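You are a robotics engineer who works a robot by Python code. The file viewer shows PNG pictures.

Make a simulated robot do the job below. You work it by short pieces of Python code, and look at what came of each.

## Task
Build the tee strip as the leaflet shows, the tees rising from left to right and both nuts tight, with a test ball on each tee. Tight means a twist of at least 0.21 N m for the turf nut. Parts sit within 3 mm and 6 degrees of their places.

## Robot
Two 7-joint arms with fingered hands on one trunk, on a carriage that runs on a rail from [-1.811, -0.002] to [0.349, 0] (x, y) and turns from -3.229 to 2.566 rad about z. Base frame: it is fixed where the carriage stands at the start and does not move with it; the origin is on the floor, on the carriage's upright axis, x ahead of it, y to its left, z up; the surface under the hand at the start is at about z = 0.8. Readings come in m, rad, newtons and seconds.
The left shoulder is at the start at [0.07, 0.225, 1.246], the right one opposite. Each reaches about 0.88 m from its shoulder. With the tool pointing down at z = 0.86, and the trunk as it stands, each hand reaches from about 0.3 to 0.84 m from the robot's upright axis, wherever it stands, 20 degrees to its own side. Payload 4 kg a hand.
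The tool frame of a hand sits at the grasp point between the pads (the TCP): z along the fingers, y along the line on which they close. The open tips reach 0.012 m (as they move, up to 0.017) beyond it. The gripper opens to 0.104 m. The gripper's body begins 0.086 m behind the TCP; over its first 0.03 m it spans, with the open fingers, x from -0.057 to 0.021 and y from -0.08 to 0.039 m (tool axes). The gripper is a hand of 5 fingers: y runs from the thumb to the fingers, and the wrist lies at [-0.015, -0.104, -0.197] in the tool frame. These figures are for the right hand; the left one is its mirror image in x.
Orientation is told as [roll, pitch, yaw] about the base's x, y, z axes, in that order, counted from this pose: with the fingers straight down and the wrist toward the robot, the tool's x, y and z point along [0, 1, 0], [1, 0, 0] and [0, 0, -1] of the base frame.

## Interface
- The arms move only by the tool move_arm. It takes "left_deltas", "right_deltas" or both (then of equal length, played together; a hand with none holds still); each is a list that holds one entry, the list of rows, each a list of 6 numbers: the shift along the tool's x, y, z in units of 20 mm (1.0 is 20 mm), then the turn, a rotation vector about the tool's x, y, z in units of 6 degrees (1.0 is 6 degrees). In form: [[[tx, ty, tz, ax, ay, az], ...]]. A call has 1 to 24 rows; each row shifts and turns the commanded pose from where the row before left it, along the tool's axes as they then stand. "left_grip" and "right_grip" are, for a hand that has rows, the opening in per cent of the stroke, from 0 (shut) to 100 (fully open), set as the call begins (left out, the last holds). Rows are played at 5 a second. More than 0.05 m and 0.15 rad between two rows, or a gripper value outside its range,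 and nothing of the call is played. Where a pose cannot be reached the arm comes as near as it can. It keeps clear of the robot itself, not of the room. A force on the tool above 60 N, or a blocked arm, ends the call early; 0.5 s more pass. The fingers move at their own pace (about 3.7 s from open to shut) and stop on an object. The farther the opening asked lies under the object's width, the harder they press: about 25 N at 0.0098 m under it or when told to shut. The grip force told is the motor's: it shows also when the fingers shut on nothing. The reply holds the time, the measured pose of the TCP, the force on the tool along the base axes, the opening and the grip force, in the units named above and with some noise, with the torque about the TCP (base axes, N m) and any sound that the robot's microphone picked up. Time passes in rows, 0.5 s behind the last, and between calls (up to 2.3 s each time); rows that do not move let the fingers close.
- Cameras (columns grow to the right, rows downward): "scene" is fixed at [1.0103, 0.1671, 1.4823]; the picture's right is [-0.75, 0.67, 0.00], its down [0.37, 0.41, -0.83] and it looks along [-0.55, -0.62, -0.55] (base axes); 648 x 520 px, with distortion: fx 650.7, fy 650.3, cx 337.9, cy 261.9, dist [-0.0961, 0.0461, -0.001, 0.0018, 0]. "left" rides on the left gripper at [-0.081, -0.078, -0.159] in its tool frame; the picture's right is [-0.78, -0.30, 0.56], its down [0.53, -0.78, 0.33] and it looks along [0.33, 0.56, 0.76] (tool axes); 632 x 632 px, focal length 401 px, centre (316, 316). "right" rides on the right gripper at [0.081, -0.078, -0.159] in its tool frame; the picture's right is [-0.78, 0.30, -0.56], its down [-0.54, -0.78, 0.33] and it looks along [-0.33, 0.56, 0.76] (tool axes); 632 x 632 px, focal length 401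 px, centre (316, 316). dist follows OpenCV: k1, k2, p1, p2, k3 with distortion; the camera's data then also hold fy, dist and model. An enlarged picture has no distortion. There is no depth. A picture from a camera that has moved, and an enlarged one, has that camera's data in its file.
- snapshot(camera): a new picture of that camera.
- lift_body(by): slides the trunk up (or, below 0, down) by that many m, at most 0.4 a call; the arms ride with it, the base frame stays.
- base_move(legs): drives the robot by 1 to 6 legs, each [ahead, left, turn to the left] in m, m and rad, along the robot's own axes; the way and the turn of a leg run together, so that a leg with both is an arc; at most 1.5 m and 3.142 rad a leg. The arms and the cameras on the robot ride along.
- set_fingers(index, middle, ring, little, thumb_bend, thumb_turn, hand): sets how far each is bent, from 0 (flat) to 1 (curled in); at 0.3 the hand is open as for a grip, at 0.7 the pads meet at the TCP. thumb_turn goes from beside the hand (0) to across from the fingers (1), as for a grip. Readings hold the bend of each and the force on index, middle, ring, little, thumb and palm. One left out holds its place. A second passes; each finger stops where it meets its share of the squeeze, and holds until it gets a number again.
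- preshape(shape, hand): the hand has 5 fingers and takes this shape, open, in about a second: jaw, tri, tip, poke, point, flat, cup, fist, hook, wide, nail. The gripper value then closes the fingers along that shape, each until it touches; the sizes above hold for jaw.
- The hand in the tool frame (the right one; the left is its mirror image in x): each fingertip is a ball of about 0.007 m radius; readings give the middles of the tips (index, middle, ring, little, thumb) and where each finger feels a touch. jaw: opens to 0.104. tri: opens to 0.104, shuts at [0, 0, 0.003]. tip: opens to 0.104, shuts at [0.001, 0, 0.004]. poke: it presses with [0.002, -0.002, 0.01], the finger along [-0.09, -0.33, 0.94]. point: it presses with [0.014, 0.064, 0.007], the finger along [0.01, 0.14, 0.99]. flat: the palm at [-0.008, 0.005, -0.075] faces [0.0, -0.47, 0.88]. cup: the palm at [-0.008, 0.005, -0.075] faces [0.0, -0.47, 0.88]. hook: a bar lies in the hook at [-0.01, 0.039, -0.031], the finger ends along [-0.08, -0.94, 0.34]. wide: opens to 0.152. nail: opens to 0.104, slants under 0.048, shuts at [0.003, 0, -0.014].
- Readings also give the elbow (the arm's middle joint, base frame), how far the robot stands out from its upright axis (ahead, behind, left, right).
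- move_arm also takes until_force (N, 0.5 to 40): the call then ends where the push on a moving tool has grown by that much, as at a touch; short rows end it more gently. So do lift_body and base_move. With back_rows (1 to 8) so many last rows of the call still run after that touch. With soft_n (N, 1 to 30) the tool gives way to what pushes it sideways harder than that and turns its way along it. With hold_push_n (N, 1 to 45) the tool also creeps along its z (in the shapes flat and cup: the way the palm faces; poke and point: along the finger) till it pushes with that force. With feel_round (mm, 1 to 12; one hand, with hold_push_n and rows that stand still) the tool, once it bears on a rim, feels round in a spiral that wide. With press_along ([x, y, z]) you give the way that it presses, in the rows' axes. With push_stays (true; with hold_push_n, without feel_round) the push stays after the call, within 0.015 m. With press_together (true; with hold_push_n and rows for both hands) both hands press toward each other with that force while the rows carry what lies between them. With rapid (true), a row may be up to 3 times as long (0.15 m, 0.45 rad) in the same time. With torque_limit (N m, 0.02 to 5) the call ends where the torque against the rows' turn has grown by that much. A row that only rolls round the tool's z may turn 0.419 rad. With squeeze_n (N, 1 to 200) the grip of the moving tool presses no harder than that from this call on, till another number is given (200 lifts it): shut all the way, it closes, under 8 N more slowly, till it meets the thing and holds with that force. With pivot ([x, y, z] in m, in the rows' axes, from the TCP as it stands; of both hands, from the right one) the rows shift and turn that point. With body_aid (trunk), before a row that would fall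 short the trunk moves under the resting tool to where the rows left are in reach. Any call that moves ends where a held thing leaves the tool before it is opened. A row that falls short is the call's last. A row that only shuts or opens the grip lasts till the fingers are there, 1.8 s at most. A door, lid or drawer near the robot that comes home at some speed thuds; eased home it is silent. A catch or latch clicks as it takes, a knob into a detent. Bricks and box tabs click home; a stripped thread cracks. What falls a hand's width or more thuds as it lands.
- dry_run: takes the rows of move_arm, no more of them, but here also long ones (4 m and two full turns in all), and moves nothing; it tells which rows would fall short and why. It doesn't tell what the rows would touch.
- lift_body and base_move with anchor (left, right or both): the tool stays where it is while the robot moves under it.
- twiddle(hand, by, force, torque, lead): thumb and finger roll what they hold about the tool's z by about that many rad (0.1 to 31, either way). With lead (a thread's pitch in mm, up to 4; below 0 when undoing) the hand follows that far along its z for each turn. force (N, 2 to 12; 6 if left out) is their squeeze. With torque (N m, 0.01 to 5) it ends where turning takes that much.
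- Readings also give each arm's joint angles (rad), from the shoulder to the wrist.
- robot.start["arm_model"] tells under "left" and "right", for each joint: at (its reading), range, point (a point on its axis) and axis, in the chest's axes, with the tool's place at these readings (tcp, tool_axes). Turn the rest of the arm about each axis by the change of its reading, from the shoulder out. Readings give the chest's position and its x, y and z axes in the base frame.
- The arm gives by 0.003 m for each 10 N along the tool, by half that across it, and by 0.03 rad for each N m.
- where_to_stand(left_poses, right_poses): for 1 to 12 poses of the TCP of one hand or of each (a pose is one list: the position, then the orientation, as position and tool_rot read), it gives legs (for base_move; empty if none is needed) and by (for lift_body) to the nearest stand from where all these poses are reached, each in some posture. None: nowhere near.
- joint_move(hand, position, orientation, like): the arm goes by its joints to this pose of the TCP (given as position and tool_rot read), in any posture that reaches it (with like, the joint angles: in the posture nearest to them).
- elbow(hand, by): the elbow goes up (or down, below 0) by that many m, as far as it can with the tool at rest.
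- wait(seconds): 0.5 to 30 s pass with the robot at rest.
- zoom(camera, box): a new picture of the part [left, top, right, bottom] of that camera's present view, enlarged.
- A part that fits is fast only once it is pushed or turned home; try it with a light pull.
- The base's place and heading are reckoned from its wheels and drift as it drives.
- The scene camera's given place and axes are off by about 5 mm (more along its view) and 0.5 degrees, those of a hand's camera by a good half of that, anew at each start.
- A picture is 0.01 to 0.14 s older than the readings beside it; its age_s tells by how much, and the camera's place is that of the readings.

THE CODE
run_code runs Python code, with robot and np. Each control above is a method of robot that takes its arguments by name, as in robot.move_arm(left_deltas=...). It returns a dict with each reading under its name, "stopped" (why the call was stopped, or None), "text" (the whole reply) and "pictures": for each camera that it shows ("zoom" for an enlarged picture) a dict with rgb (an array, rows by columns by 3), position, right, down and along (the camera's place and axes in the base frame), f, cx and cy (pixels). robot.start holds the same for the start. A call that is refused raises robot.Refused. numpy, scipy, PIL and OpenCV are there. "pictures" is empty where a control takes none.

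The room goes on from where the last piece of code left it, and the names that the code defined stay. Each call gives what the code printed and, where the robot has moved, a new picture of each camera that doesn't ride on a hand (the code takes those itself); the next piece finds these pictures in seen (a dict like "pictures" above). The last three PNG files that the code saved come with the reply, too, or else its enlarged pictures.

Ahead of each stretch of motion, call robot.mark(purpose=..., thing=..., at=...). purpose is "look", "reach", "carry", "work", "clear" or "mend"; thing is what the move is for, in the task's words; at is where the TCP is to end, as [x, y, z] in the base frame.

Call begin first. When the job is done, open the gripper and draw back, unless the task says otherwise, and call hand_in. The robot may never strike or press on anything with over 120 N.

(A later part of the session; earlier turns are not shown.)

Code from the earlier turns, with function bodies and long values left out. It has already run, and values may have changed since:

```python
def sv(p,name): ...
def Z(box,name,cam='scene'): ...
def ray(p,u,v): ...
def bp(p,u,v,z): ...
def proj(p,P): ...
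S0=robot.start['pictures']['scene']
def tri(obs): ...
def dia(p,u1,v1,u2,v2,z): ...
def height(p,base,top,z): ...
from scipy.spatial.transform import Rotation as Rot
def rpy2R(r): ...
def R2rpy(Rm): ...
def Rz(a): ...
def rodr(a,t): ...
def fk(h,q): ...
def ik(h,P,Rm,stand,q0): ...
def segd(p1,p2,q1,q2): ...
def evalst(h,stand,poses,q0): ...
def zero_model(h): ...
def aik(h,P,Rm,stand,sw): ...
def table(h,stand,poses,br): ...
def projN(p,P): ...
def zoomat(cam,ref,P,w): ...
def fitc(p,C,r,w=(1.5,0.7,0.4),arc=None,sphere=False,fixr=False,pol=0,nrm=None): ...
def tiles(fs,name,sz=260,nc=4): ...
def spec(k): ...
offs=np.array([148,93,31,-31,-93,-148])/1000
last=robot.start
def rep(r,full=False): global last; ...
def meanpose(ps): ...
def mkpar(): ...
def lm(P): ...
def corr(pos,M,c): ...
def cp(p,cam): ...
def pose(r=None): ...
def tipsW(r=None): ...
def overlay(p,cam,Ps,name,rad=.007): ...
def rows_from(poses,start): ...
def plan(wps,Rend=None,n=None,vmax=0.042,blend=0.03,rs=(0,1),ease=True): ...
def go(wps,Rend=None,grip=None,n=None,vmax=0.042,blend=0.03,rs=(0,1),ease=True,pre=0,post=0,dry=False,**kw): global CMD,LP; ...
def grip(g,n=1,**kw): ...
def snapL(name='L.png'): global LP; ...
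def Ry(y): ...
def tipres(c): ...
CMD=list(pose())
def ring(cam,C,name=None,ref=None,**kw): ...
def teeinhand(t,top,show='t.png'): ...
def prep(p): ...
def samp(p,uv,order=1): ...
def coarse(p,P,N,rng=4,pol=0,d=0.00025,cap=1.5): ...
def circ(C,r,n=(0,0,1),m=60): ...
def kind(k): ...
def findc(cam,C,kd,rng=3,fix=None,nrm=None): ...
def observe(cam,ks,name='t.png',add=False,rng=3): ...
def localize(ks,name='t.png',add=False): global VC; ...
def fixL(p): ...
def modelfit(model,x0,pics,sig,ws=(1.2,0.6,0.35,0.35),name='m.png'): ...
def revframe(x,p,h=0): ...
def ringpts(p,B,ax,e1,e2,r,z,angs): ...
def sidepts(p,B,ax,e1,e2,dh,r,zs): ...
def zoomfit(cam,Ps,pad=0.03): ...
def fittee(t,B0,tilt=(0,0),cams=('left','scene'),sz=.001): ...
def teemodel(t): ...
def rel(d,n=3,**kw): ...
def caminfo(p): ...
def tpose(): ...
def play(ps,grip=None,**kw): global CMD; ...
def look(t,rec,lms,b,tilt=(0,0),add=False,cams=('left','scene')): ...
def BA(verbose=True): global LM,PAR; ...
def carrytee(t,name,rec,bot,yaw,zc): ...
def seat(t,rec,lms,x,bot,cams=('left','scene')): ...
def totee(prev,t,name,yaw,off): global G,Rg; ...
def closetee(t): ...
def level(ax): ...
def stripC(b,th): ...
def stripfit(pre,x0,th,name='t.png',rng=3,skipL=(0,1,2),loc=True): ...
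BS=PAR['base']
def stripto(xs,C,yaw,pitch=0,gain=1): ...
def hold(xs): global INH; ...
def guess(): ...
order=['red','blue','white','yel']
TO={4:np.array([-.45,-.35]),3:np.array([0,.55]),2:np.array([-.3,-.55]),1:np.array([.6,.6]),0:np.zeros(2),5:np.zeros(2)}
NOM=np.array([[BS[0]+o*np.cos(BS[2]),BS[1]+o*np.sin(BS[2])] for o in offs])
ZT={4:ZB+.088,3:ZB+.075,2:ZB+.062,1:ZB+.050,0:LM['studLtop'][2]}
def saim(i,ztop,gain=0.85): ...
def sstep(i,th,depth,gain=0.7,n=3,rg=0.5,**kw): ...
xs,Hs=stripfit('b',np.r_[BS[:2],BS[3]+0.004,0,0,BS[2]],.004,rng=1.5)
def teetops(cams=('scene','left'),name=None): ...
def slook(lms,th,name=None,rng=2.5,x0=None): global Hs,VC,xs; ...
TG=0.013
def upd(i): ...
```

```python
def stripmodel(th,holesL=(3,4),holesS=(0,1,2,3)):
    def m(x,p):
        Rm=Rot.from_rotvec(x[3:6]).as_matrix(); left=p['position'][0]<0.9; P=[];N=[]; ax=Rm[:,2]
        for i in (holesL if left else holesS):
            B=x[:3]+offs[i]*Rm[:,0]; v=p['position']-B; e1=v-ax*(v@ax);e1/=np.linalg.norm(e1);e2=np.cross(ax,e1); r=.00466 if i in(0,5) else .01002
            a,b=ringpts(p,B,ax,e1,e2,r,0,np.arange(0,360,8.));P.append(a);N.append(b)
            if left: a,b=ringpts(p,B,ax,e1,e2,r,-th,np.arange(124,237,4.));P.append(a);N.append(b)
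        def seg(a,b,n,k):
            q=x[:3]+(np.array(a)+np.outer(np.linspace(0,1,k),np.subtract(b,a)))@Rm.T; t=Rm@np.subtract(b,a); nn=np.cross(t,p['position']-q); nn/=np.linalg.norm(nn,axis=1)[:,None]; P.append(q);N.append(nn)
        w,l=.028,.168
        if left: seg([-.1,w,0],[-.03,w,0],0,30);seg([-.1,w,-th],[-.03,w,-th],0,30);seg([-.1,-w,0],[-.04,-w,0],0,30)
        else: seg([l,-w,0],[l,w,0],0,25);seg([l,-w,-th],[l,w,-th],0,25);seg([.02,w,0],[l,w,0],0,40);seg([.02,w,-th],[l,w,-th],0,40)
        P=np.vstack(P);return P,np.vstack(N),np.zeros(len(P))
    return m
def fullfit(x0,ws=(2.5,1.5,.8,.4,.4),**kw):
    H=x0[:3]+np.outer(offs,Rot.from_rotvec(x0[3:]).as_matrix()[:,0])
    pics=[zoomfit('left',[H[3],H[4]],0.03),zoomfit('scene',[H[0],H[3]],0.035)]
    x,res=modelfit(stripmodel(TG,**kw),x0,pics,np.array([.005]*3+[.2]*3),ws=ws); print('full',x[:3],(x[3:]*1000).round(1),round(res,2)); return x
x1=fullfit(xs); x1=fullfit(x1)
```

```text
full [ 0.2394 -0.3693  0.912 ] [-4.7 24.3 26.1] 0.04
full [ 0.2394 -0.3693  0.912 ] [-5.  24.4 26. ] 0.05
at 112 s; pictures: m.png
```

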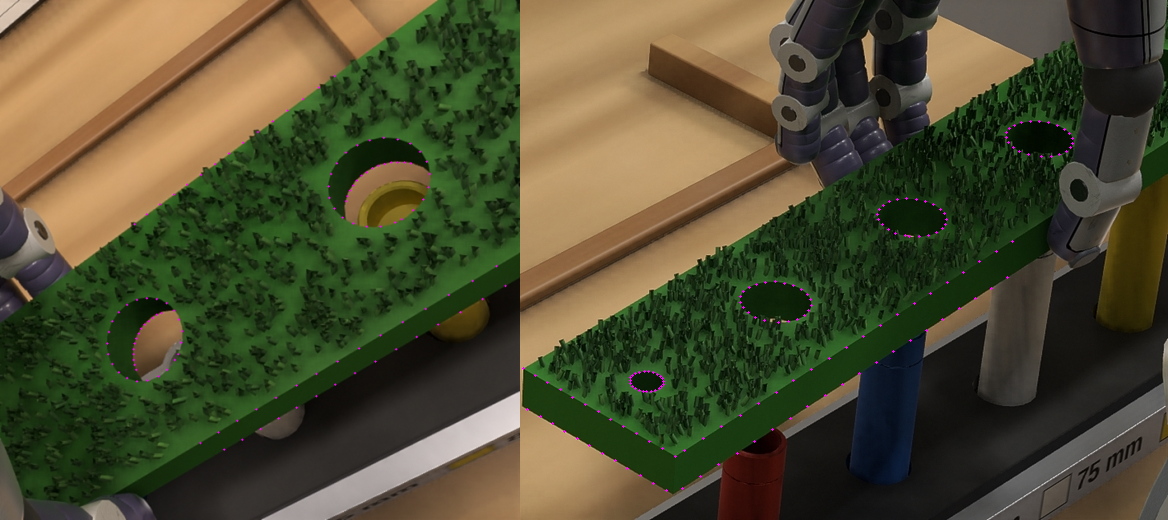

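```python
x1[3]=0; SPR=np.array([.002,.002,.002,.001,.03,.03])
slook(None,TG,x0=x1); hold(xs); upd(4)
def sstep(i,th,depth,gain=0.7,n=3,rg=0.5,**kw):
    pp,Rm=tpose(); Dv=np.array([0,-xs[4],BS[2]-xs[5]])*rg; Dr=Rot.from_rotvec(Dv).as_matrix()
    Hh=Hs[i] if i else xs[:3]; want=NOM[i]+TO[i]/1000*0.8 if i else BS[:2]
    e=(want-Hh[:2])*gain; dz=ZT[i]-depth+th-Hh[2]
    c=CMD[0]+np.r_[e,0]+(Dr-np.eye(3))@(pp-Hh); Q=Dr@CMD[1]
    fr=np.r_[0.1,np.linspace(0.1,1,n)[1:]] if depth>0 else np.linspace(0,1,n+1)[1:]
    return play([(c+[0,0,dz*s],Q) for s in fr],**kw)
sstep(4,TG,-0.0015,gain=0.9,rg=0.9,n=3); slook(None,TG,'t.png',rng=4); hold(xs); upd(4)
sv(zoomfit('left',[Hs[3],Hs[4]],0.02),'b.png')
```

```text
strip [ 0.2394 -0.369   0.9121] rot [-0.  24.3 24.9] ['s0', 's3', 'l3', 'l4', 't4'] [0.  0.6 0.2 0.  0.4] VC [-0.5 -0.3  0.   0.1 -0.1  0.1]
true-CMD [-0.6  1.2  1.8] holes - nominal mm [[-0.6, 3.1], [-0.5, 1.7], [-0.5, 0.2], [-0.5, -1.3], [-0.4, -2.8], [-0.4, -4.1]] bottom z [0.8955 0.9027]
in hand [ 0.0048 -0.0029 -0.0028] [-2.  26.5 35.9]
tee 4 [-0.42 -0.04] tee - hole [0.   2.73]
time 113.1 | stopped None | position [0.2351, -0.3697, 0.9102] | tool_rot [0.019, 0.001, -1.605] | ft_force [-0.5, -0.4, -1.0] | ft_torque [0.01, 0.03, 0.03] | width 0.0512 | grip_force 12.1 | finger forces [6.0, 4.0, 1.6, 0.0, 11.8, 0.0] | joint angles [0.079, 0.454, -0.915, 2.124, -0.171, -1.396, 0.897]
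  rows 3 err mm [-0.1  2.9  1.6] rot mrad [-2.5  3.4  0.8]
strip [ 0.2393 -0.3677  0.9131] rot [0.  6.5 2.1] ['s0', 's1', 's2', 's3', 'l3', 'l4', 't4'] [0.1 0.3 0.8 0.3 1.  0.4 1.5] VC [ 0.2 -0.5 -0.6  0.2  0.1  0.4]
true-CMD [-0.8  2.2  1.4] holes - nominal mm [[-0.5, 1.1], [-0.5, 1.0], [-0.5, 0.9], [-0.5, 0.8], [-0.5, 0.7], [-0.5, 0.7]] bottom z [0.8991 0.901 ]
in hand [ 0.0048 -0.0029 -0.0029] [-2.6 24.4 36.1]
tee 4 [-0.29 -0.18] tee - hole [ 0.25 -0.91]
at 113 s; pictures: scene, t.png, b.png
```

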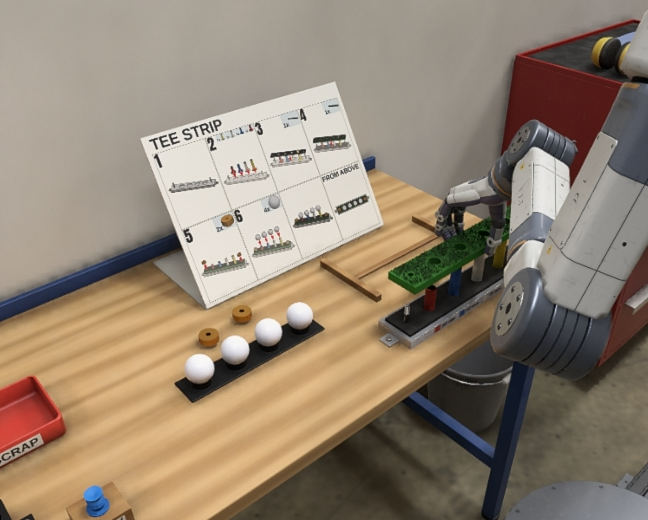

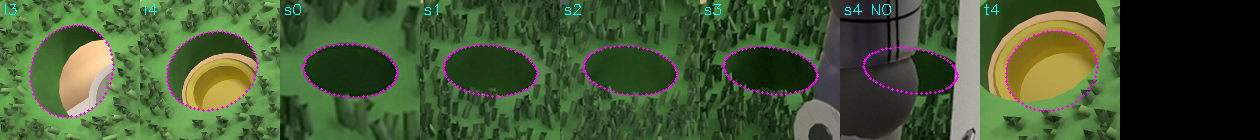

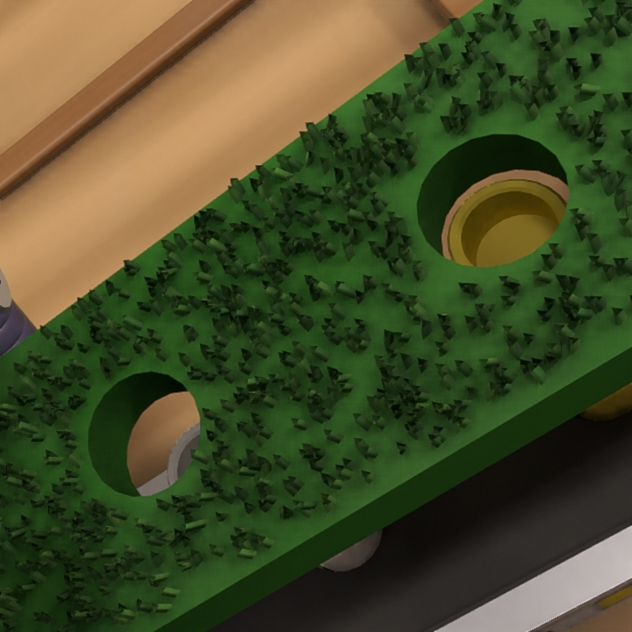

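```python
def passed(i): return Hs[i,2]-TG<ZT[i]-0.0015 and abs(xs[4])<0.014
sstep(4,TG,0.004,gain=0.6,rg=0.3); slook(None,TG); hold(xs)
if passed(4):
    sstep(3,TG,-0.001,rg=0.3); slook(None,TG); hold(xs)
    if upd(3)<1.2:
        sstep(3,TG,0.004,rg=0.2); slook(None,TG); hold(xs)
        if passed(3):
            sstep(2,TG,-0.001,rg=0.3); slook(None,TG,'t.png'); hold(xs)
sv(zoomfit('left',[Hs[3],Hs[4]],0.02),'b.png')
```

```text
time 114.2 | stopped None | position [0.2336, -0.3726, 0.9042] | tool_rot [0.019, 0.003, -1.605] | ft_force [0.3, 0.8, -1.6] | ft_torque [0.01, -0.05, -0.02] | width 0.0512 | grip_force 12.1 | finger forces [6.1, 4.0, 1.7, 0.1, 11.7, 0.1] | joint angles [0.089, 0.457, -0.929, 2.107, -0.168, -1.386, 0.911]
  rows 3 err mm [-1.8  0.6  1. ] rot mrad [-0.5  5.3  1.3]
strip [ 0.239  -0.3695  0.9076] rot [0.  8.  2.5] ['s0', 's1', 's2', 's3', 'l3', 'l4', 't4'] [0.4 0.6 0.4 0.2 0.3 0.4 0.7] VC [ 0.1  0.1 -1.  -0.   0.   0.1]
true-CMD [-1.3  0.8  1.3] holes - nominal mm [[-0.9, -0.7], [-0.9, -0.8], [-0.9, -0.9], [-0.9, -1.0], [-0.9, -1.1], [-0.9, -1.3]] bottom z [0.8934 0.8957]
in hand [ 0.0048 -0.003  -0.003 ] [-3.3 25.5 37. ]
time 115.2 | stopped None | position [0.2345, -0.3723, 0.898] | tool_rot [0.024, -0.003, -1.607] | ft_force [-0.1, -0.5, -1.8] | ft_torque [0.02, -0.01, 0.01] | width 0.0512 | grip_force 11.8 | finger forces [6.1, 4.1, 1.8, 0.0, 11.8, 0.1] | joint angles [0.08, 0.457, -0.934, 2.093, -0.188, -1.368, 0.918]
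  rows 3 err mm [-1.4 -0.3  2.5] rot mrad [-6.7  2.9 -0.2]
strip [ 0.2393 -0.3683  0.9016] rot [-0.   2.   2.6] ['s0', 's1', 's2', 's3', 'l3', 'l4', 't4'] [0.1 0.3 0.2 0.2 0.1 0.1 0.1] VC [-0.2 -0.2  0.3  0.  -0.  -0. ]
true-CMD [-1.5  0.8  3.2] holes - nominal mm [[-0.6, 0.5], [-0.6, 0.4], [-0.6, 0.3], [-0.6, 0.1], [-0.6, 0.0], [-0.6, -0.1]] bottom z [0.8883 0.8889]
in hand [ 0.0048 -0.003  -0.0028] [ 1.7 28.1 37.1]
tee 3 [0.12 0.6 ] tee - hole [0.72 0.47]
time 116.1 | stopped None | position [0.2362, -0.3718, 0.8919] | tool_rot [0.024, -0.003, -1.607] | ft_force [0.5, 0.0, -1.6] | ft_torque [0.03, 0.04, -0.01] | width 0.0512 | grip_force 11.5 | finger forces [6.0, 4.0, 1.7, 0.0, 11.8, 0.0] | joint angles [0.075, 0.461, -0.934, 2.073, -0.192, -1.344, 0.923]
  rows 3 err mm [-0.2 -0.1  3. ] rot mrad [-6.7  3.3  0.2]
strip [ 0.2407 -0.3683  0.8944] rot [0.  1.2 2.7] ['s0', 's1', 's2', 's3', 'l3', 'l4', 't4'] [0.2 0.3 0.3 0.2 0.1 0.2 0.4] VC [ 0.6  0.9 -0.2 -0.1  0.1  0. ]
true-CMD [-0.4  0.5  2.3] holes - nominal mm [[0.8, 0.5], [0.8, 0.4], [0.8, 0.3], [0.8, 0.2], [0.8, 0.0], [0.8, -0.1]] bottom z [0.8812 0.8816]
in hand [ 0.0048 -0.0031 -0.003 ] [ 1.4 26.3 37.2]
time 117.0 | stopped None | position [0.237, -0.3711, 0.8827] | tool_rot [0.024, -0.003, -1.607] | ft_force [-0.6, 0.2, -1.5] | ft_torque [-0.02, 0.01, 0.0] | width 0.0512 | grip_force 12.0 | finger forces [6.1, 4.0, 1.6, 0.0, 11.8, 0.0] | joint angles [0.068, 0.459, -0.937, 2.053, -0.202, -1.323, 0.93]
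  rows 3 err mm [1.2 0.9 1.1] rot mrad [-6.7  3.7  0.8]
strip [ 0.2402 -0.3679  0.8861] rot [-0.   4.4  3.1] ['s0', 's1', 's2', 'l4', 't3', 't4'] [0.3 0.6 0.3 0.1 0.5 0.2] VC [-0.4 -0.1  0.   0.  -0.1  0. ]
true-CMD [-0.5  1.8  1.9] holes - nominal mm [[0.4, 0.9], [0.4, 0.8], [0.4, 0.7], [0.4, 0.5], [0.4, 0.4], [0.4, 0.2]] bottom z [0.8725 0.8737]
in hand [ 0.0049 -0.0024 -0.0025] [ 1.1 29.2 37.5]
at 117 s; pictures: scene, t.png, b.png
```

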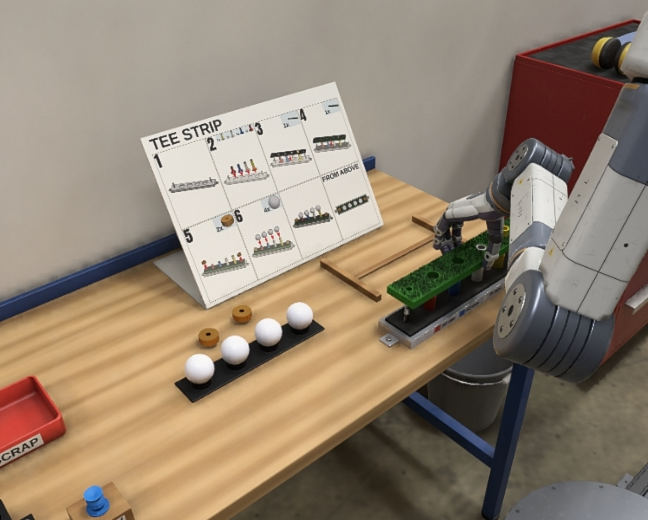

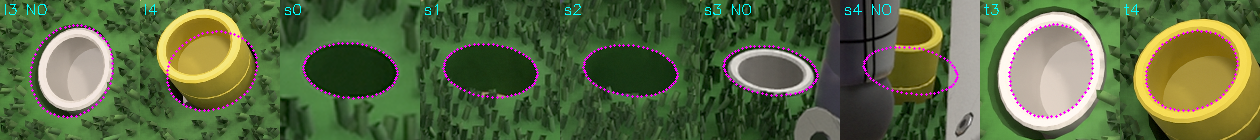

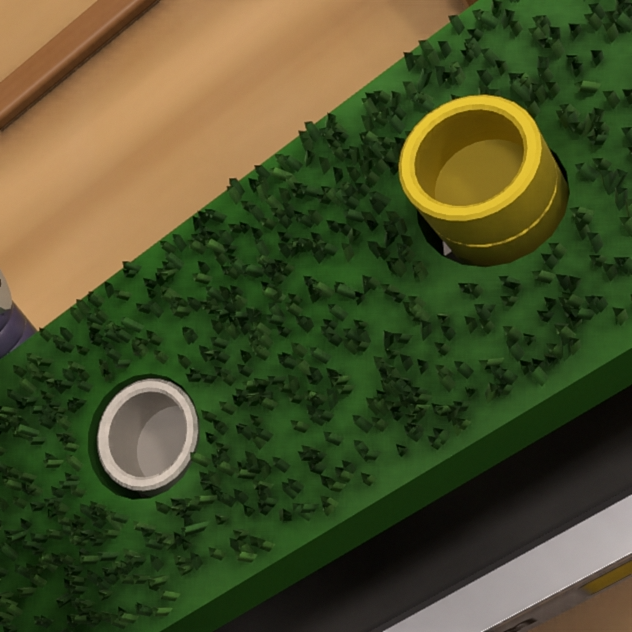

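```python
SPR=np.array([.001,.001,.001,.001,.006,.003])
def slook2():
    global xs,Hs
    slook(None,TG); x=fullfit(xs,ws=(1.2,.6,.4),holesL=(),holesS=(0,)); xs=x.copy(); xs[3]=0
    Hs=x[:3]+np.outer(offs,Rot.from_rotvec(x[3:]).as_matrix()[:,0]); print('  edges: holes',((Hs[:,:2]-NOM)*1000).round(1).tolist(),(Hs[[0,5],2]-TG).round(4))
sstep(2,TG,0.005,rg=0.2,until_force=5); slook2()
if passed(2) and not last['stopped']:
    sstep(1,TG,-0.001,rg=0.3); slook2()
    if np.linalg.norm(TO[1]-(Hs[1,:2]-NOM[1])*1000)<1.3:
        sstep(1,TG,0.005,rg=0.2,until_force=5); slook2()
```

```text
time 118.0 | stopped None | position [0.2345, -0.3716, 0.8782] | tool_rot [0.024, -0.004, -1.607] | ft_force [0.5, 0.0, -1.0] | ft_torque [-0.01, 0.01, 0.0] | width 0.0512 | grip_force 12.4 | finger forces [6.2, 4.1, 1.6, 0.0, 11.7, 0.0] | joint angles [0.065, 0.454, -0.941, 2.037, -0.209, -1.309, 0.935]
  rows 3 err mm [-1.   0.9  1.5] rot mrad [-7.7  4.6  1.3]
strip [ 0.239  -0.3685  0.8813] rot [-0.   6.9  2.6] ['s0', 's1', 's2', 'l3', 'l4', 't3', 't4'] [0.2 0.5 0.4 0.3 0.2 0.5 0.8] VC [ 0.3  0.3 -0.2 -0.   0.   0. ]
true-CMD [-1.4  1.4  1.7] holes - nominal mm [[-0.9, 0.3], [-0.9, 0.2], [-0.9, 0.1], [-0.9, -0.0], [-0.9, -0.1], [-0.9, -0.3]] bottom z [0.8673 0.8694]
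full [ 0.2393 -0.3683  0.8815] [-6.   6.2  3.2] 0.03
  edges: holes [[-0.5, 0.6], [-0.5, 0.4], [-0.5, 0.3], [-0.5, 0.1], [-0.5, -0.0], [-0.5, -0.2]] [0.8676 0.8694]
time 118.8 | stopped None | position [0.2359, -0.372, 0.8723] | tool_rot [0.024, -0.003, -1.607] | ft_force [0.2, -0.9, -1.4] | ft_torque [-0.02, -0.01, 0.0] | width 0.0512 | grip_force 11.6 | finger forces [6.2, 4.0, 1.6, 0.0, 11.8, 0.0] | joint angles [0.061, 0.456, -0.939, 2.021, -0.213, -1.293, 0.939]
  rows 3 err mm [-0.4  0.4  1.6] rot mrad [-6.7  6.4  2. ]
strip [ 0.2406 -0.3684  0.8759] rot [0.  6.  3.7] ['s0', 's1', 's2', 'l4', 't3', 't4'] [0.2 0.6 0.4 0.3 0.4 0.8] VC [ 0.9  0.1 -0.4 -0.   0.1 -0. ]
true-CMD [-0.5  1.1  2. ] holes - nominal mm [[0.8, 0.6], [0.8, 0.4], [0.8, 0.2], [0.8, 0.0], [0.8, -0.1], [0.8, -0.3]] bottom z [0.862  0.8637]
full [ 0.2402 -0.3686  0.8755] [-4.6  7.5  1.9] 0.02
  edges: holes [[0.3, 0.1], [0.4, 0.1], [0.4, -0.0], [0.4, -0.1], [0.4, -0.2], [0.4, -0.2]] [0.8614 0.8636]
time 119.8 | stopped None | position [0.2358, -0.372, 0.8664] | tool_rot [0.03, 0.004, -1.614] | ft_force [0.0, 0.2, -1.0] | ft_torque [0.0, 0.02, 0.01] | width 0.0512 | grip_force 11.7 | finger forces [6.3, 4.1, 1.6, 0.1, 11.6, 0.0] | joint angles [0.061, 0.456, -0.942, 2.005, -0.209, -1.278, 0.934]
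  rows 3 err mm [-0.6  0.1  1.6] rot mrad [ 0.1  1.7 -4.7]
strip [ 0.2407 -0.368   0.8694] rot [ 0.   6.4 -4.6] ['s0', 's1', 's2', 'l4', 't3', 't4'] [0.2 0.1 0.2 0.1 0.4 0.2] VC [-0.1  0.2 -0.1 -0.  -0.  -0. ]
true-CMD [-0.6  1.8  2.4] holes - nominal mm [[0.8, -0.3], [0.8, 0.0], [0.8, 0.4], [0.8, 0.7], [0.8, 1.0], [0.9, 1.3]] bottom z [0.8555 0.8574]
full [ 0.2412 -0.3677  0.8699] [-0.   7.7 -4.5] 0.03
  edges: holes [[1.3, 0.1], [1.3, 0.4], [1.3, 0.7], [1.3, 1.0], [1.3, 1.3], [1.3, 1.6]] [0.8558 0.8581]
at 120 s; pictures: scene, m.png
```

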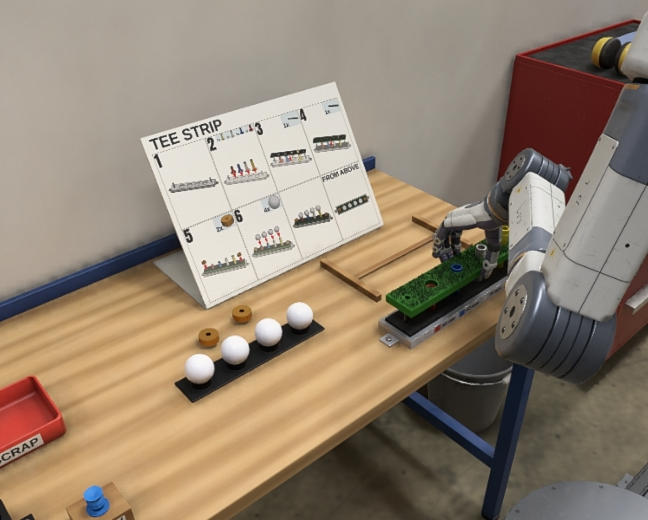

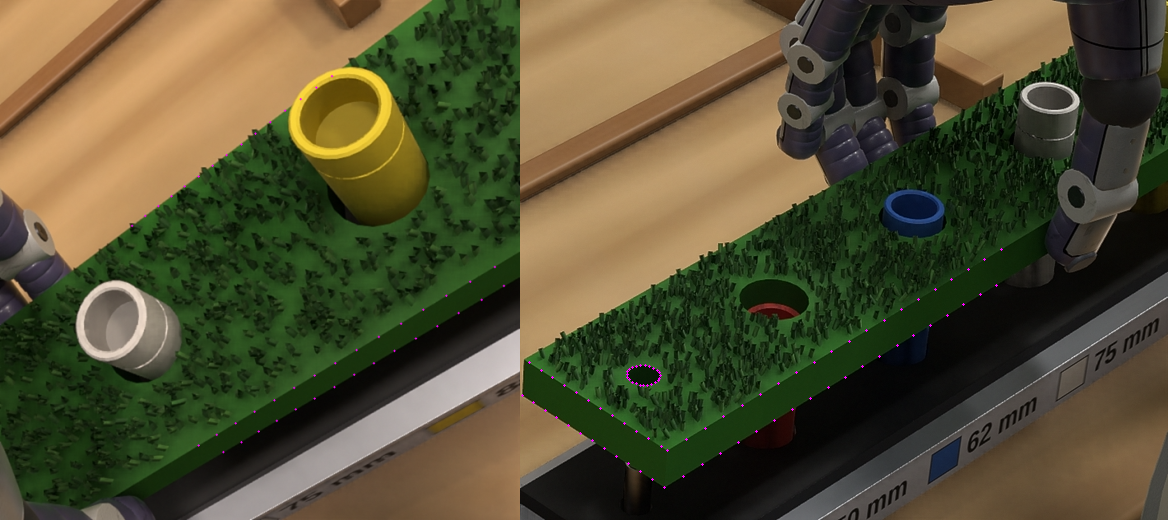

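```python
sstep(0,TG,0.006,gain=0.75,n=4,rg=0.5,until_force=5); slook2()
if max(Hs[[0,5],2])-TG<ZT[0]-0.0025 and not last['stopped']:
    c=CMD[0].copy(); e=(BS[:2]-xs[:2])*0.6; dz=BS[3]+0.005+TG-xs[2]-0.0005
    play([(c+[e[0],e[1],dz*s],None) for s in (.08,.22,.38,.54,.7,.83,.93,1)],until_force=7); slook2()
```

```text
time 120.9 | stopped None | position [0.2345, -0.3721, 0.8581] | tool_rot [0.036, -0.002, -1.605] | ft_force [0.1, 0.0, -0.9] | ft_torque [-0.01, 0.01, -0.01] | width 0.0512 | grip_force 12.1 | finger forces [6.2, 4.1, 1.6, 0.0, 11.7, 0.0] | joint angles [0.056, 0.443, -0.948, 1.977, -0.236, -1.265, 0.948]
  rows 4 err mm [-0.9  0.7  1.5] rot mrad [-6.2 -0.3  1.7]
strip [ 0.2393 -0.369   0.8618] rot [-0.  -6.6  4.1] ['s0', 's1', 's2', 'l3', 'l4', 't3', 't4'] [0.1 0.2 0.8 0.1 0.2 0.7 0.2] VC [-0.5 -0.2 -0.1  0.  -0.1 -0. ]
true-CMD [-0.8  0.9  2.1] holes - nominal mm [[-0.5, 0.0], [-0.5, -0.2], [-0.5, -0.4], [-0.5, -0.6], [-0.5, -0.8], [-0.5, -1.0]] bottom z [0.8498 0.8478]
full [ 0.2392 -0.369   0.862 ] [-2.4 -3.8  2.9] 0.03
  edges: holes [[-0.7, -0.1], [-0.7, -0.2], [-0.7, -0.4], [-0.7, -0.5], [-0.7, -0.7], [-0.7, -0.8]] [0.8495 0.8484]
time 122.6 | stopped stopped in row 6 (left hand): the force on the tool changed by as much as was asked; the commanded pose now lies on the row's line, as far along as the tool got | position [0.2337, -0.3719, 0.8459] | tool_rot [0.034, -0.001, -1.605] | ft_force [0.5, -0.9, -0.1] | ft_torque [-0.02, 0.06, 0.01] | width 0.0513 | grip_force 12.1 | finger forces [6.2, 3.9, 1.7, 0.0, 11.4, 0.0] | joint angles [0.045, 0.435, -0.948, 1.939, -0.251, -1.229, 0.956]
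  rows 8 err mm [-2.1  0.6 18.3] rot mrad [-5.1  1.7  1.7]
strip [ 0.2387 -0.369   0.8492] rot [-0.  -5.8  3. ] ['s1', 's2', 'l3', 't3', 't4'] [0.2 0.6 0.5 1.1 0.1] VC [-0.3  0.5 -0.  -0.  -0.  -0. ]
true-CMD [-2.1  0.6 18.2] holes - nominal mm [[-1.2, -0.1], [-1.2, -0.2], [-1.2, -0.4], [-1.2, -0.5], [-1.2, -0.7], [-1.2, -0.8]] bottom z [0.837  0.8353]
full [ 0.2386 -0.3688  0.8494] [-4.8  0.1  0.8] 0.02
  edges: holes [[-1.2, -0.2], [-1.2, -0.3], [-1.2, -0.3], [-1.2, -0.3], [-1.2, -0.3], [-1.2, -0.3]] [0.8364 0.8364]
at 123 s; pictures: scene, m.png
```

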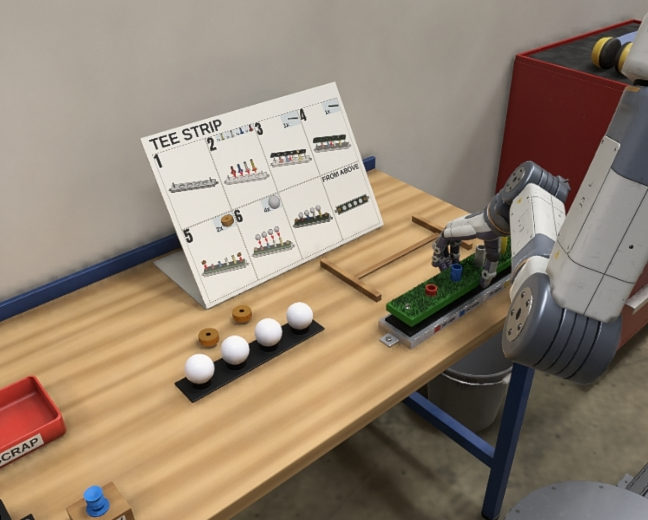

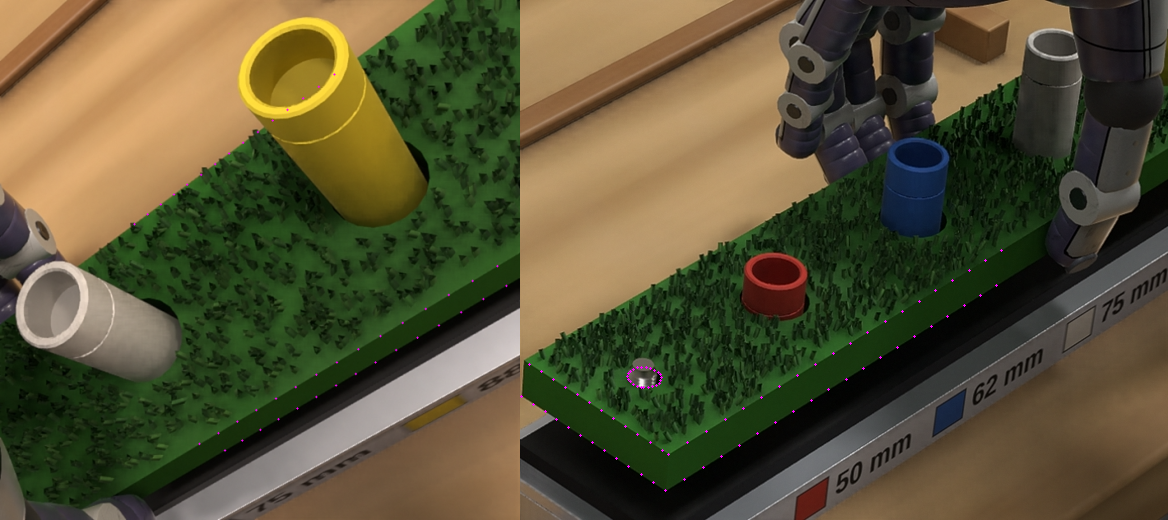

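```python
CMD[0][2]=tpose()[0][2]-0.002
c=CMD[0].copy(); dz=BS[3]+0.005+TG-xs[2]-0.0006
play([(c+[0.0011*min(1,s*8+.6),0.0003,dz*s],None) for s in (.02,.18,.42,.66,.86,1)],until_force=7); slook2()
```

```text
time 124.2 | stopped None | position [0.2364, -0.3711, 0.83] | tool_rot [0.034, 0.001, -1.605] | ft_force [-1.4, 0.0, -0.3] | ft_torque [0.04, 0.0, -0.04] | width 0.0513 | grip_force 12.2 | finger forces [6.1, 3.9, 1.6, 0.0, 11.3, 0.1] | joint angles [0.037, 0.431, -0.949, 1.892, -0.267, -1.182, 0.97]
  rows 6 err mm [-0.5  1.1  2.7] rot mrad [-3.1  1.6  1.7]
strip [ 0.2403 -0.3682  0.8334] rot [-0.  -5.1  3.7] ['s0', 's1', 's2', 'l4', 't3', 't4'] [0.4 0.  0.7 0.2 0.5 0.3] VC [ 0.3  0.5 -0.1 -0.1  0.  -0. ]
true-CMD [-1.5  1.3  3.1] holes - nominal mm [[0.5, 0.8], [0.5, 0.6], [0.5, 0.5], [0.5, 0.3], [0.5, 0.1], [0.5, -0.1]] bottom z [0.8211 0.8196]
full [ 0.2407 -0.3678  0.8339] [-4.3 -0.4  2.5] 0.05
  edges: holes [[0.8, 1.0], [0.8, 0.9], [0.8, 0.8], [0.8, 0.7], [0.8, 0.6], [0.8, 0.5]] [0.8209 0.8208]
at 124 s; pictures: scene, m.png
```

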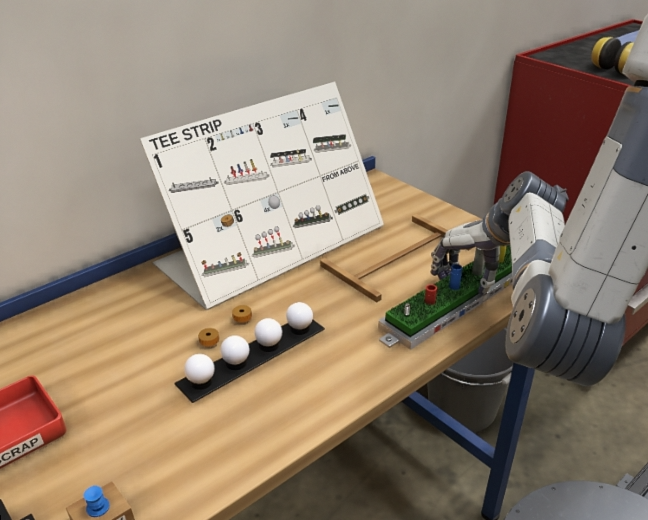

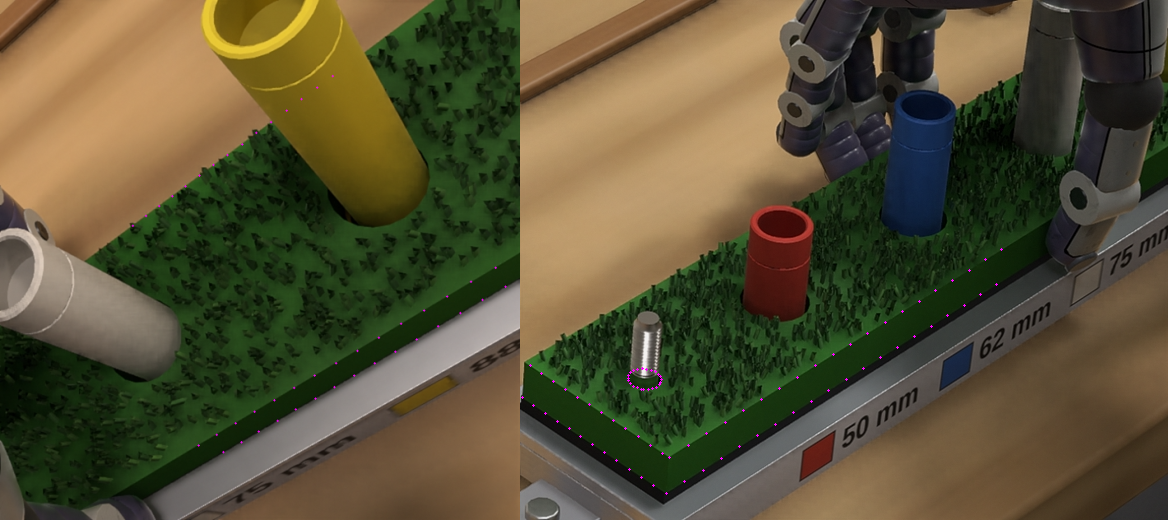

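```python
robot.mark(purpose='clear',thing='turf strip',at=(CMD[0]+[0,0,0.08]).tolist())
grip(67)
NOFF=np.array([-0.0008,-0.0005,-0.002])   # nut top in the tool frame
Rg=Ry(-1.2); G=LM['nut2']-Rg@NOFF
robot.mark(purpose='reach',thing='nut',at=G.tolist())
go([np.r_[CMD[0][:2],0.918],np.r_[G[:2]+[-0.03,0.02],0.90],G+[0,0,0.065]],Rg,blend=0.035)
rep(robot.preshape(shape='tip',hand='left')); print(last['left_fingertips'])
snapL(); localize(['nut1','nut2','ball1','ball2','ball3','ball4'],add=True); print('true-CMD',(tpose()[0]-CMD[0])*1000)
sv(zoomfit('left',[LM['nut1'],LM['nut2']],0.025),'a.png')
```

```text
time 125.3 | stopped None | position [0.2367, -0.3712, 0.8301] | tool_rot [0.036, -0.002, -1.606] | ft_force [-0.2, -0.2, -0.1] | ft_torque [0.01, 0.03, 0.03] | width 0.0685 | grip_force 0.0 | finger forces [0.1, 0.0, 0.0, 0.1, 0.0, 0.0] | joint angles [0.037, 0.433, -0.948, 1.894, -0.267, -1.182, 0.972]
  tips [[-0.0058, 0.0427, 0.0037], [0.0113, 0.0417, 0.0035], [0.0259, 0.0432, 0.0006], [0.0414, 0.0437, -0.0128], [0.0001, -0.0427, 0.0034]]
time 128.9 | stopped None | position [0.566, -0.5694, 0.8807] | tool_rot [-0.002, 0.003, -1.202] | ft_force [0.4, -0.4, 0.2] | ft_torque [-0.03, 0.01, -0.04] | width 0.0684 | grip_force 0.0 | finger forces [0.0, 0.1, 0.0, 0.1, 0.0, 0.0] | joint angles [0.382, 0.682, -0.501, 1.374, 0.384, -0.937, 0.675]
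  rows 16 err mm [-1.9  0.1  0.8] rot mrad [ 2.1  2.9 -2. ]
time 129.8 | stopped None | position [0.567, -0.5699, 0.8802] | tool_rot [0.0, 0.001, -1.202] | ft_force [0.3, 0.2, 0.2] | ft_torque [0.03, 0.01, 0.0] | width 0.1034 | grip_force 0.0 | finger forces [0.0, 0.0, 0.0, 0.0, 0.0, 0.0] | joint angles [0.38, 0.684, -0.499, 1.375, 0.382, -0.937, 0.677]
[[0.0, 0.058, 0.0021], [0.0093, -0.004, -0.0456], [0.0247, -0.0075, -0.0524], [0.0369, -0.009, -0.0565], [-0.0002, -0.0587, 0.0016]]
nut1 [-1.5  0.5] 8.32 0.12 NO; nut2 [-0.2  0.4] 8.59 0.01 ok; ball1 [-0.9  0.3] 42.62 0.02 ok; ball2 [-0.6  0.2] 42.75 0.02 ok; ball3 [-0.4  0.1] 42.76 0.02 ok; ball4 [-0.2 -0. ] 42.78 0.02 ok; 
localized on 5 res [0.02 0.02 0.02 0.01 0.03] tcp true-read mm [-0.3  1.3  1.2] rot [-0.5  0.2 -2. ]
true-CMD [-1.1872  0.8827  1.563 ]
at 130 s; pictures: scene, L.png, t.png, a.png
```

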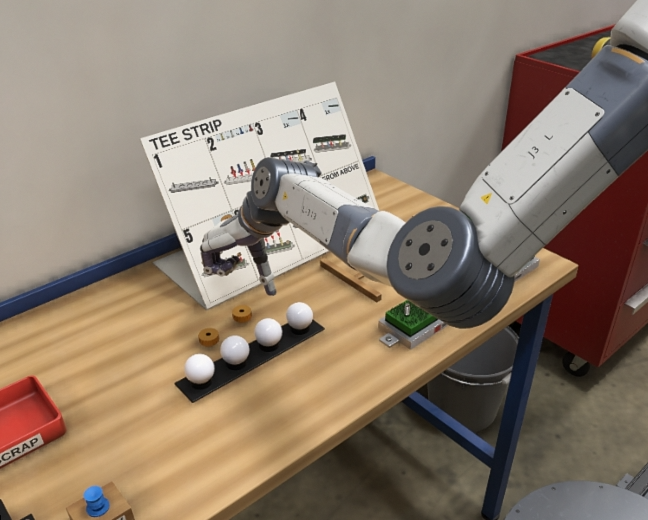

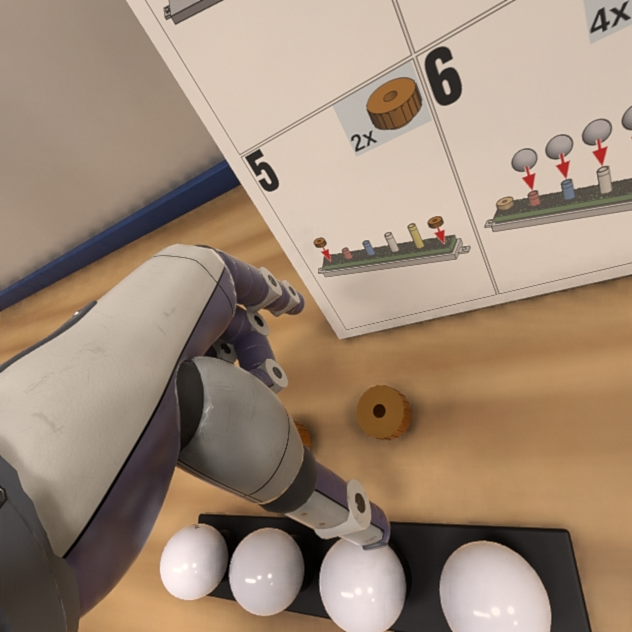

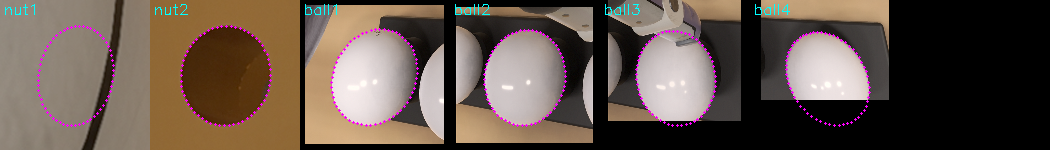

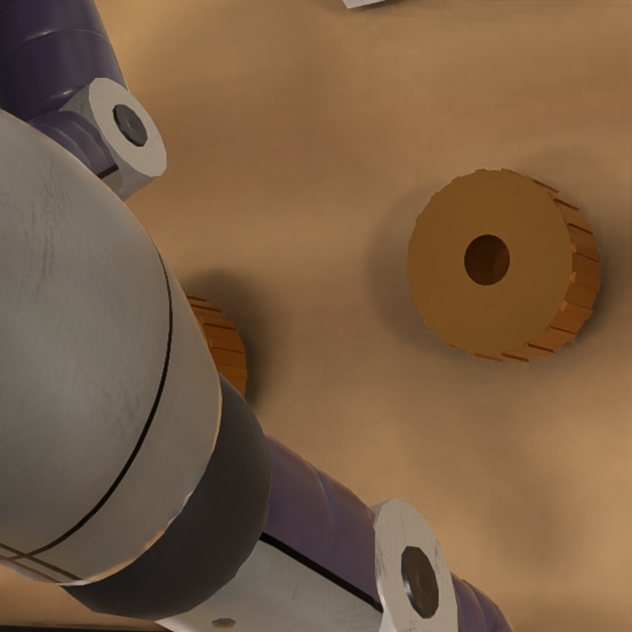

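```python
NOFF=np.array([-0.0002,-0.0005,-0.002]); G=LM['nut2']-Rg@NOFF
go([G-np.array([-0.0011,0.0005,0.0017])],grip=42,n=10); print(last['left_fingertips'])
snapL(); localize(['nut2','ball2','ball3','ball4'],name=None); pp,Rm=tpose(); print('true-CMD',(pp-CMD[0])*1000,'nut in tool',Rm.T@(LM['nut2']-pp))
T=np.array(last['left_fingertips'])@Rm.T+pp
overlay(zoomat('scene',S0,G+[0,0,.01],90),'scene',T,'a.png')
```

```text
time 132.2 | stopped None | position [0.5672, -0.5712, 0.8142] | tool_rot [0.0, 0.001, -1.202] | ft_force [0.1, 0.1, -0.5] | ft_torque [-0.02, -0.01, 0.01] | width 0.0438 | grip_force 0.1 | finger forces [0.0, 0.1, 0.0, 0.0, 0.0, 0.1] | joint angles [0.394, 0.599, -0.548, 1.152, 0.335, -0.757, 0.67]
  rows 10 err mm [-1.2 -1.   1. ] rot mrad [ 0.9  0.4 -2. ]
[[0.0007, 0.0299, 0.0036], [0.0099, -0.0035, -0.0464], [0.0247, -0.007, -0.0545], [0.0365, -0.0076, -0.0619], [0.0001, -0.0302, 0.0026]]
nut2 [-0.6  0.4] 8.62 0.01 ok; ball2 [-0.4  0.3] 42.92 0.02 ok; ball3 [-0.4  0.4] 43.06 0.02 NO; 
localized on 2 res [0.03 0.03] tcp true-read mm [0.1 0.7 1.1] rot [ 0.7  0.  -2.1]
true-CMD [-1.1353 -0.2991  2.0782] nut in tool [ 0.0001 -0.0012 -0.0016]
at 132 s; pictures: scene, L.png, a.png
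```

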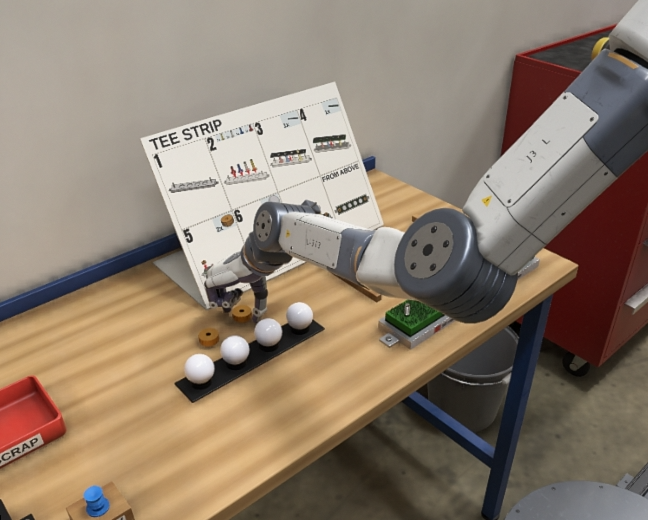

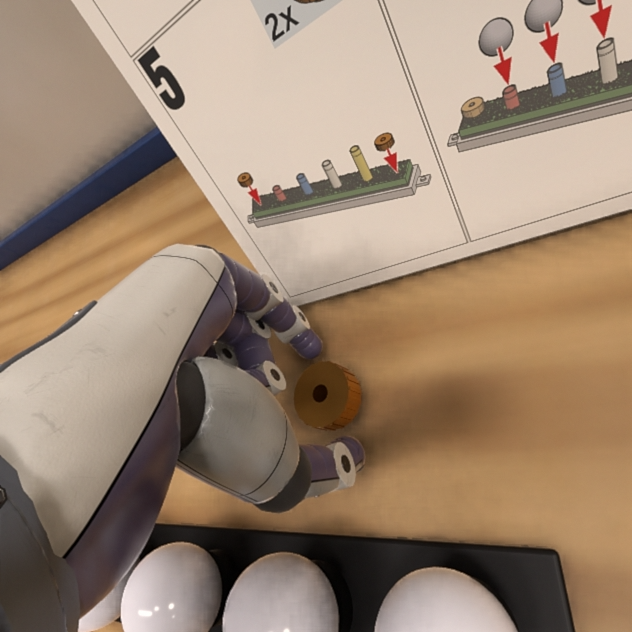

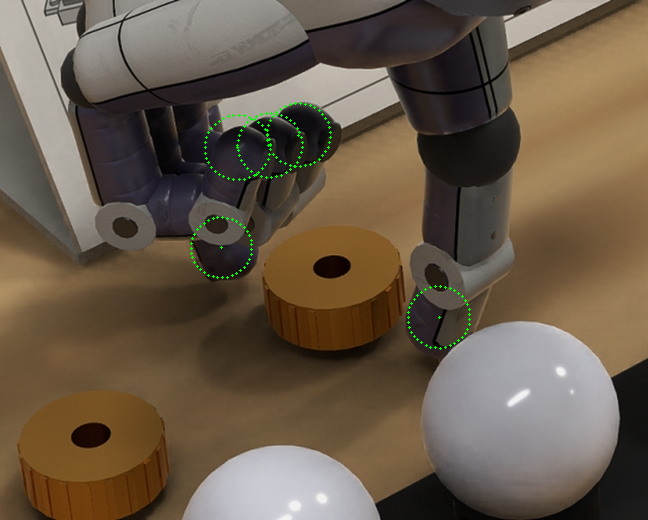

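```python
play([(CMD[0]+Rm@[0,-0.0007,0.0006],None)]*6,grip=22,squeeze_n=9); print(last['left_fingertips'])
NP=[.0158,.012]
def nutmodel(x,p):
    B,ax,e1,e2,dh=revframe(x,p); r,h=NP if len(x)==5 else x[5:7]
    parts=[(*ringpts(p,B,ax,e1,e2,.00427,0,np.arange(0,360,6.)),1),
           (*ringpts(p,B,ax,e1,e2,r,0,np.arange(0,360,4.)),0),
           (*ringpts(p,B,ax,e1,e2,r+.0002,-h,np.arange(-70,71,4.)),0)]
    return np.vstack([a for a,_,_ in parts]),np.vstack([a for _,a,_ in parts]),np.concatenate([[c]*len(a) for a,_,c in parts])
def fitnut(C,tilt=(0,0),cams=('left','scene'),free=False,ws=(2,1.2,0.6,0.35,0.35)):
    pics=[zoomfit(c,[C,C-[0,0,.02]],0.026) for c in cams]
    x,res=modelfit(nutmodel,np.r_[C,tilt,NP if free else []],pics,np.array([.005,.005,.003,.2,.2]+[.002]*2*free),ws=ws)
    pp,Rm=tpose(); print('nut top',x[:3],'tilt deg',np.degrees(x[3:5]).round(2),x[5:],'res %.2f'%res,'in tool',Rm.T@(x[:3]-pp))
    return x
snapL(None); localize(['ball2','ball3','ball4'],name=None); x=fitnut(LM['nut2'],free=True)
```

```text
time 134.2 | stopped None | position [0.5678, -0.5697, 0.8147] | tool_rot [0.0, 0.001, -1.202] | ft_force [-0.1, 1.4, -0.6] | ft_torque [0.0, 0.01, 0.0] | width 0.0283 | grip_force 5.6 | finger forces [5.0, 0.0, 0.0, 0.0, 5.2, 0.1] | joint angles [0.391, 0.602, -0.548, 1.159, 0.333, -0.757, 0.674]
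  rows 6 err mm [-0.4 -0.1  2.1] rot mrad [ 0.9  0.4 -2. ]
[[-0.0004, 0.0188, 0.0036], [0.0075, -0.0034, -0.058], [0.0253, -0.0058, -0.0642], [0.0375, -0.0057, -0.0699], [0.001, -0.0232, 0.0031]]
ball2 [-1.3 -1.1] 42.78 0.02 ok; ball3 [-1.3 -1.2] 42.88 0.02 ok; 
localized on 2 res [0.03 0.04] tcp true-read mm [-0.3  0.6  0.1] rot [ 2.6 -2.1 -1.8]
nut top [ 0.5655 -0.5675  0.8169] tilt deg [ 0.07 -0.3 ] [0.0155 0.0119] res 0.05 in tool [-0.0013 -0.0022 -0.0021]
at 134 s; pictures: scene, m.png
```

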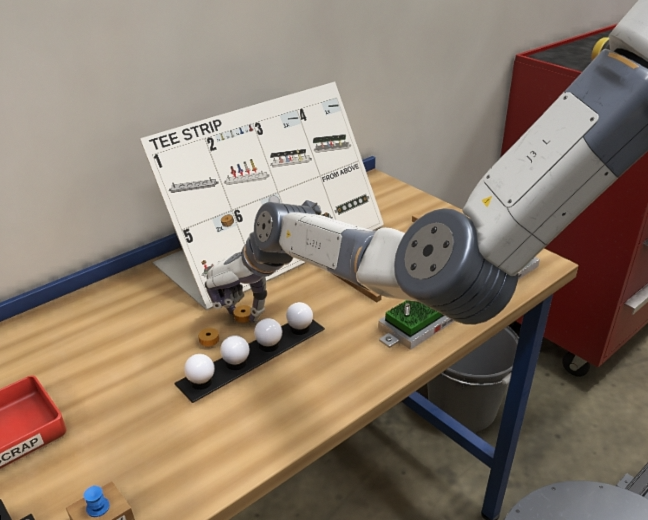

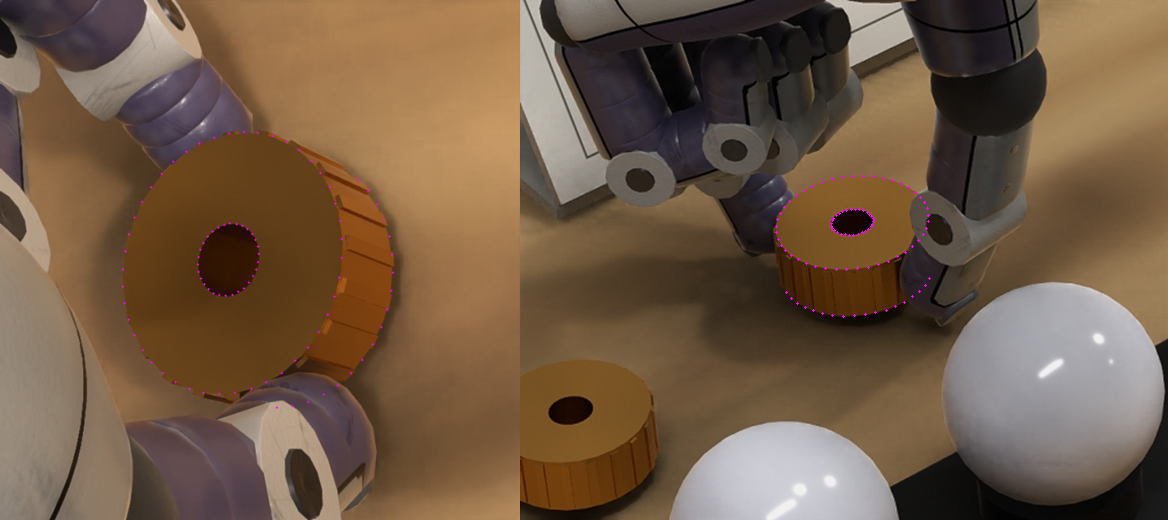

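```python
NP=[.0155,.0119]; HN=0.0178
pp,Rm=tpose(); nin=Rm.T@(x[:3]-pp)
Rp=Ry(-1.4); SL=LM['studLtop']; H=SL+[0,0,HN+0.004]-Rp@nin-np.array([-0.0008,0.0005,0.002])
robot.mark(purpose='carry',thing='nut',at=(H-[0,0,0.008]).tolist())
go([np.r_[CMD[0][:2],0.905],np.r_[H[:2],0.905],H],Rp,blend=0.04)
for i,t in enumerate(order): LM[t+'top']=np.r_[NOM[i+1]+TO[i+1]/1000,ZT[i+1]]
snapL(); VC=np.zeros(6); TOBS={t:[] for t in order}; teetops(name='t.png')
localize(['redtop','bluetop','whitetop','ball4'],name=None); pp,Rm=tpose(); print('true-CMD',(pp-CMD[0])*1000)
x=fitnut(pp+Rm@nin)
```

```text
time 137.6 | stopped None | position [0.3891, -0.3699, 0.8735] | tool_rot [-0.005, -0.005, -1.401] | ft_force [0.3, 0.1, -1.3] | ft_torque [-0.01, 0.0, 0.0] | width 0.0289 | grip_force 8.8 | finger forces [7.7, 0.0, 0.0, 0.1, 7.9, 0.1] | joint angles [-0.145, 0.737, -0.6, 2.093, -0.052, -1.11, 1.014]
  rows 15 err mm [-1.2  1.   1. ] rot mrad [-5.8  4.1 -1. ]
blue scene [0.58 0.33]; blue left [-1.19  0.8 ]; 
redtop [-1.8  0.8] 14.09 0.05 ok; bluetop [-1.3  0.8] 13.81 0.01 ok; ball4 [ 0.8 -2.5] 42.67 0.15 NO; 
localized on 2 res [0.03 0.02] tcp true-read mm [0.5 0.1 1.2] rot [ 0.6 -1.7  2.1]
true-CMD [-0.6914  1.0392  2.2622]
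nut top [ 0.3879 -0.3681  0.8766] tilt deg [0.07 0.1 ] [] res 0.03 in tool [-0.0015 -0.002  -0.0018]
at 138 s; pictures: scene, L.png, t.png, m.png
```

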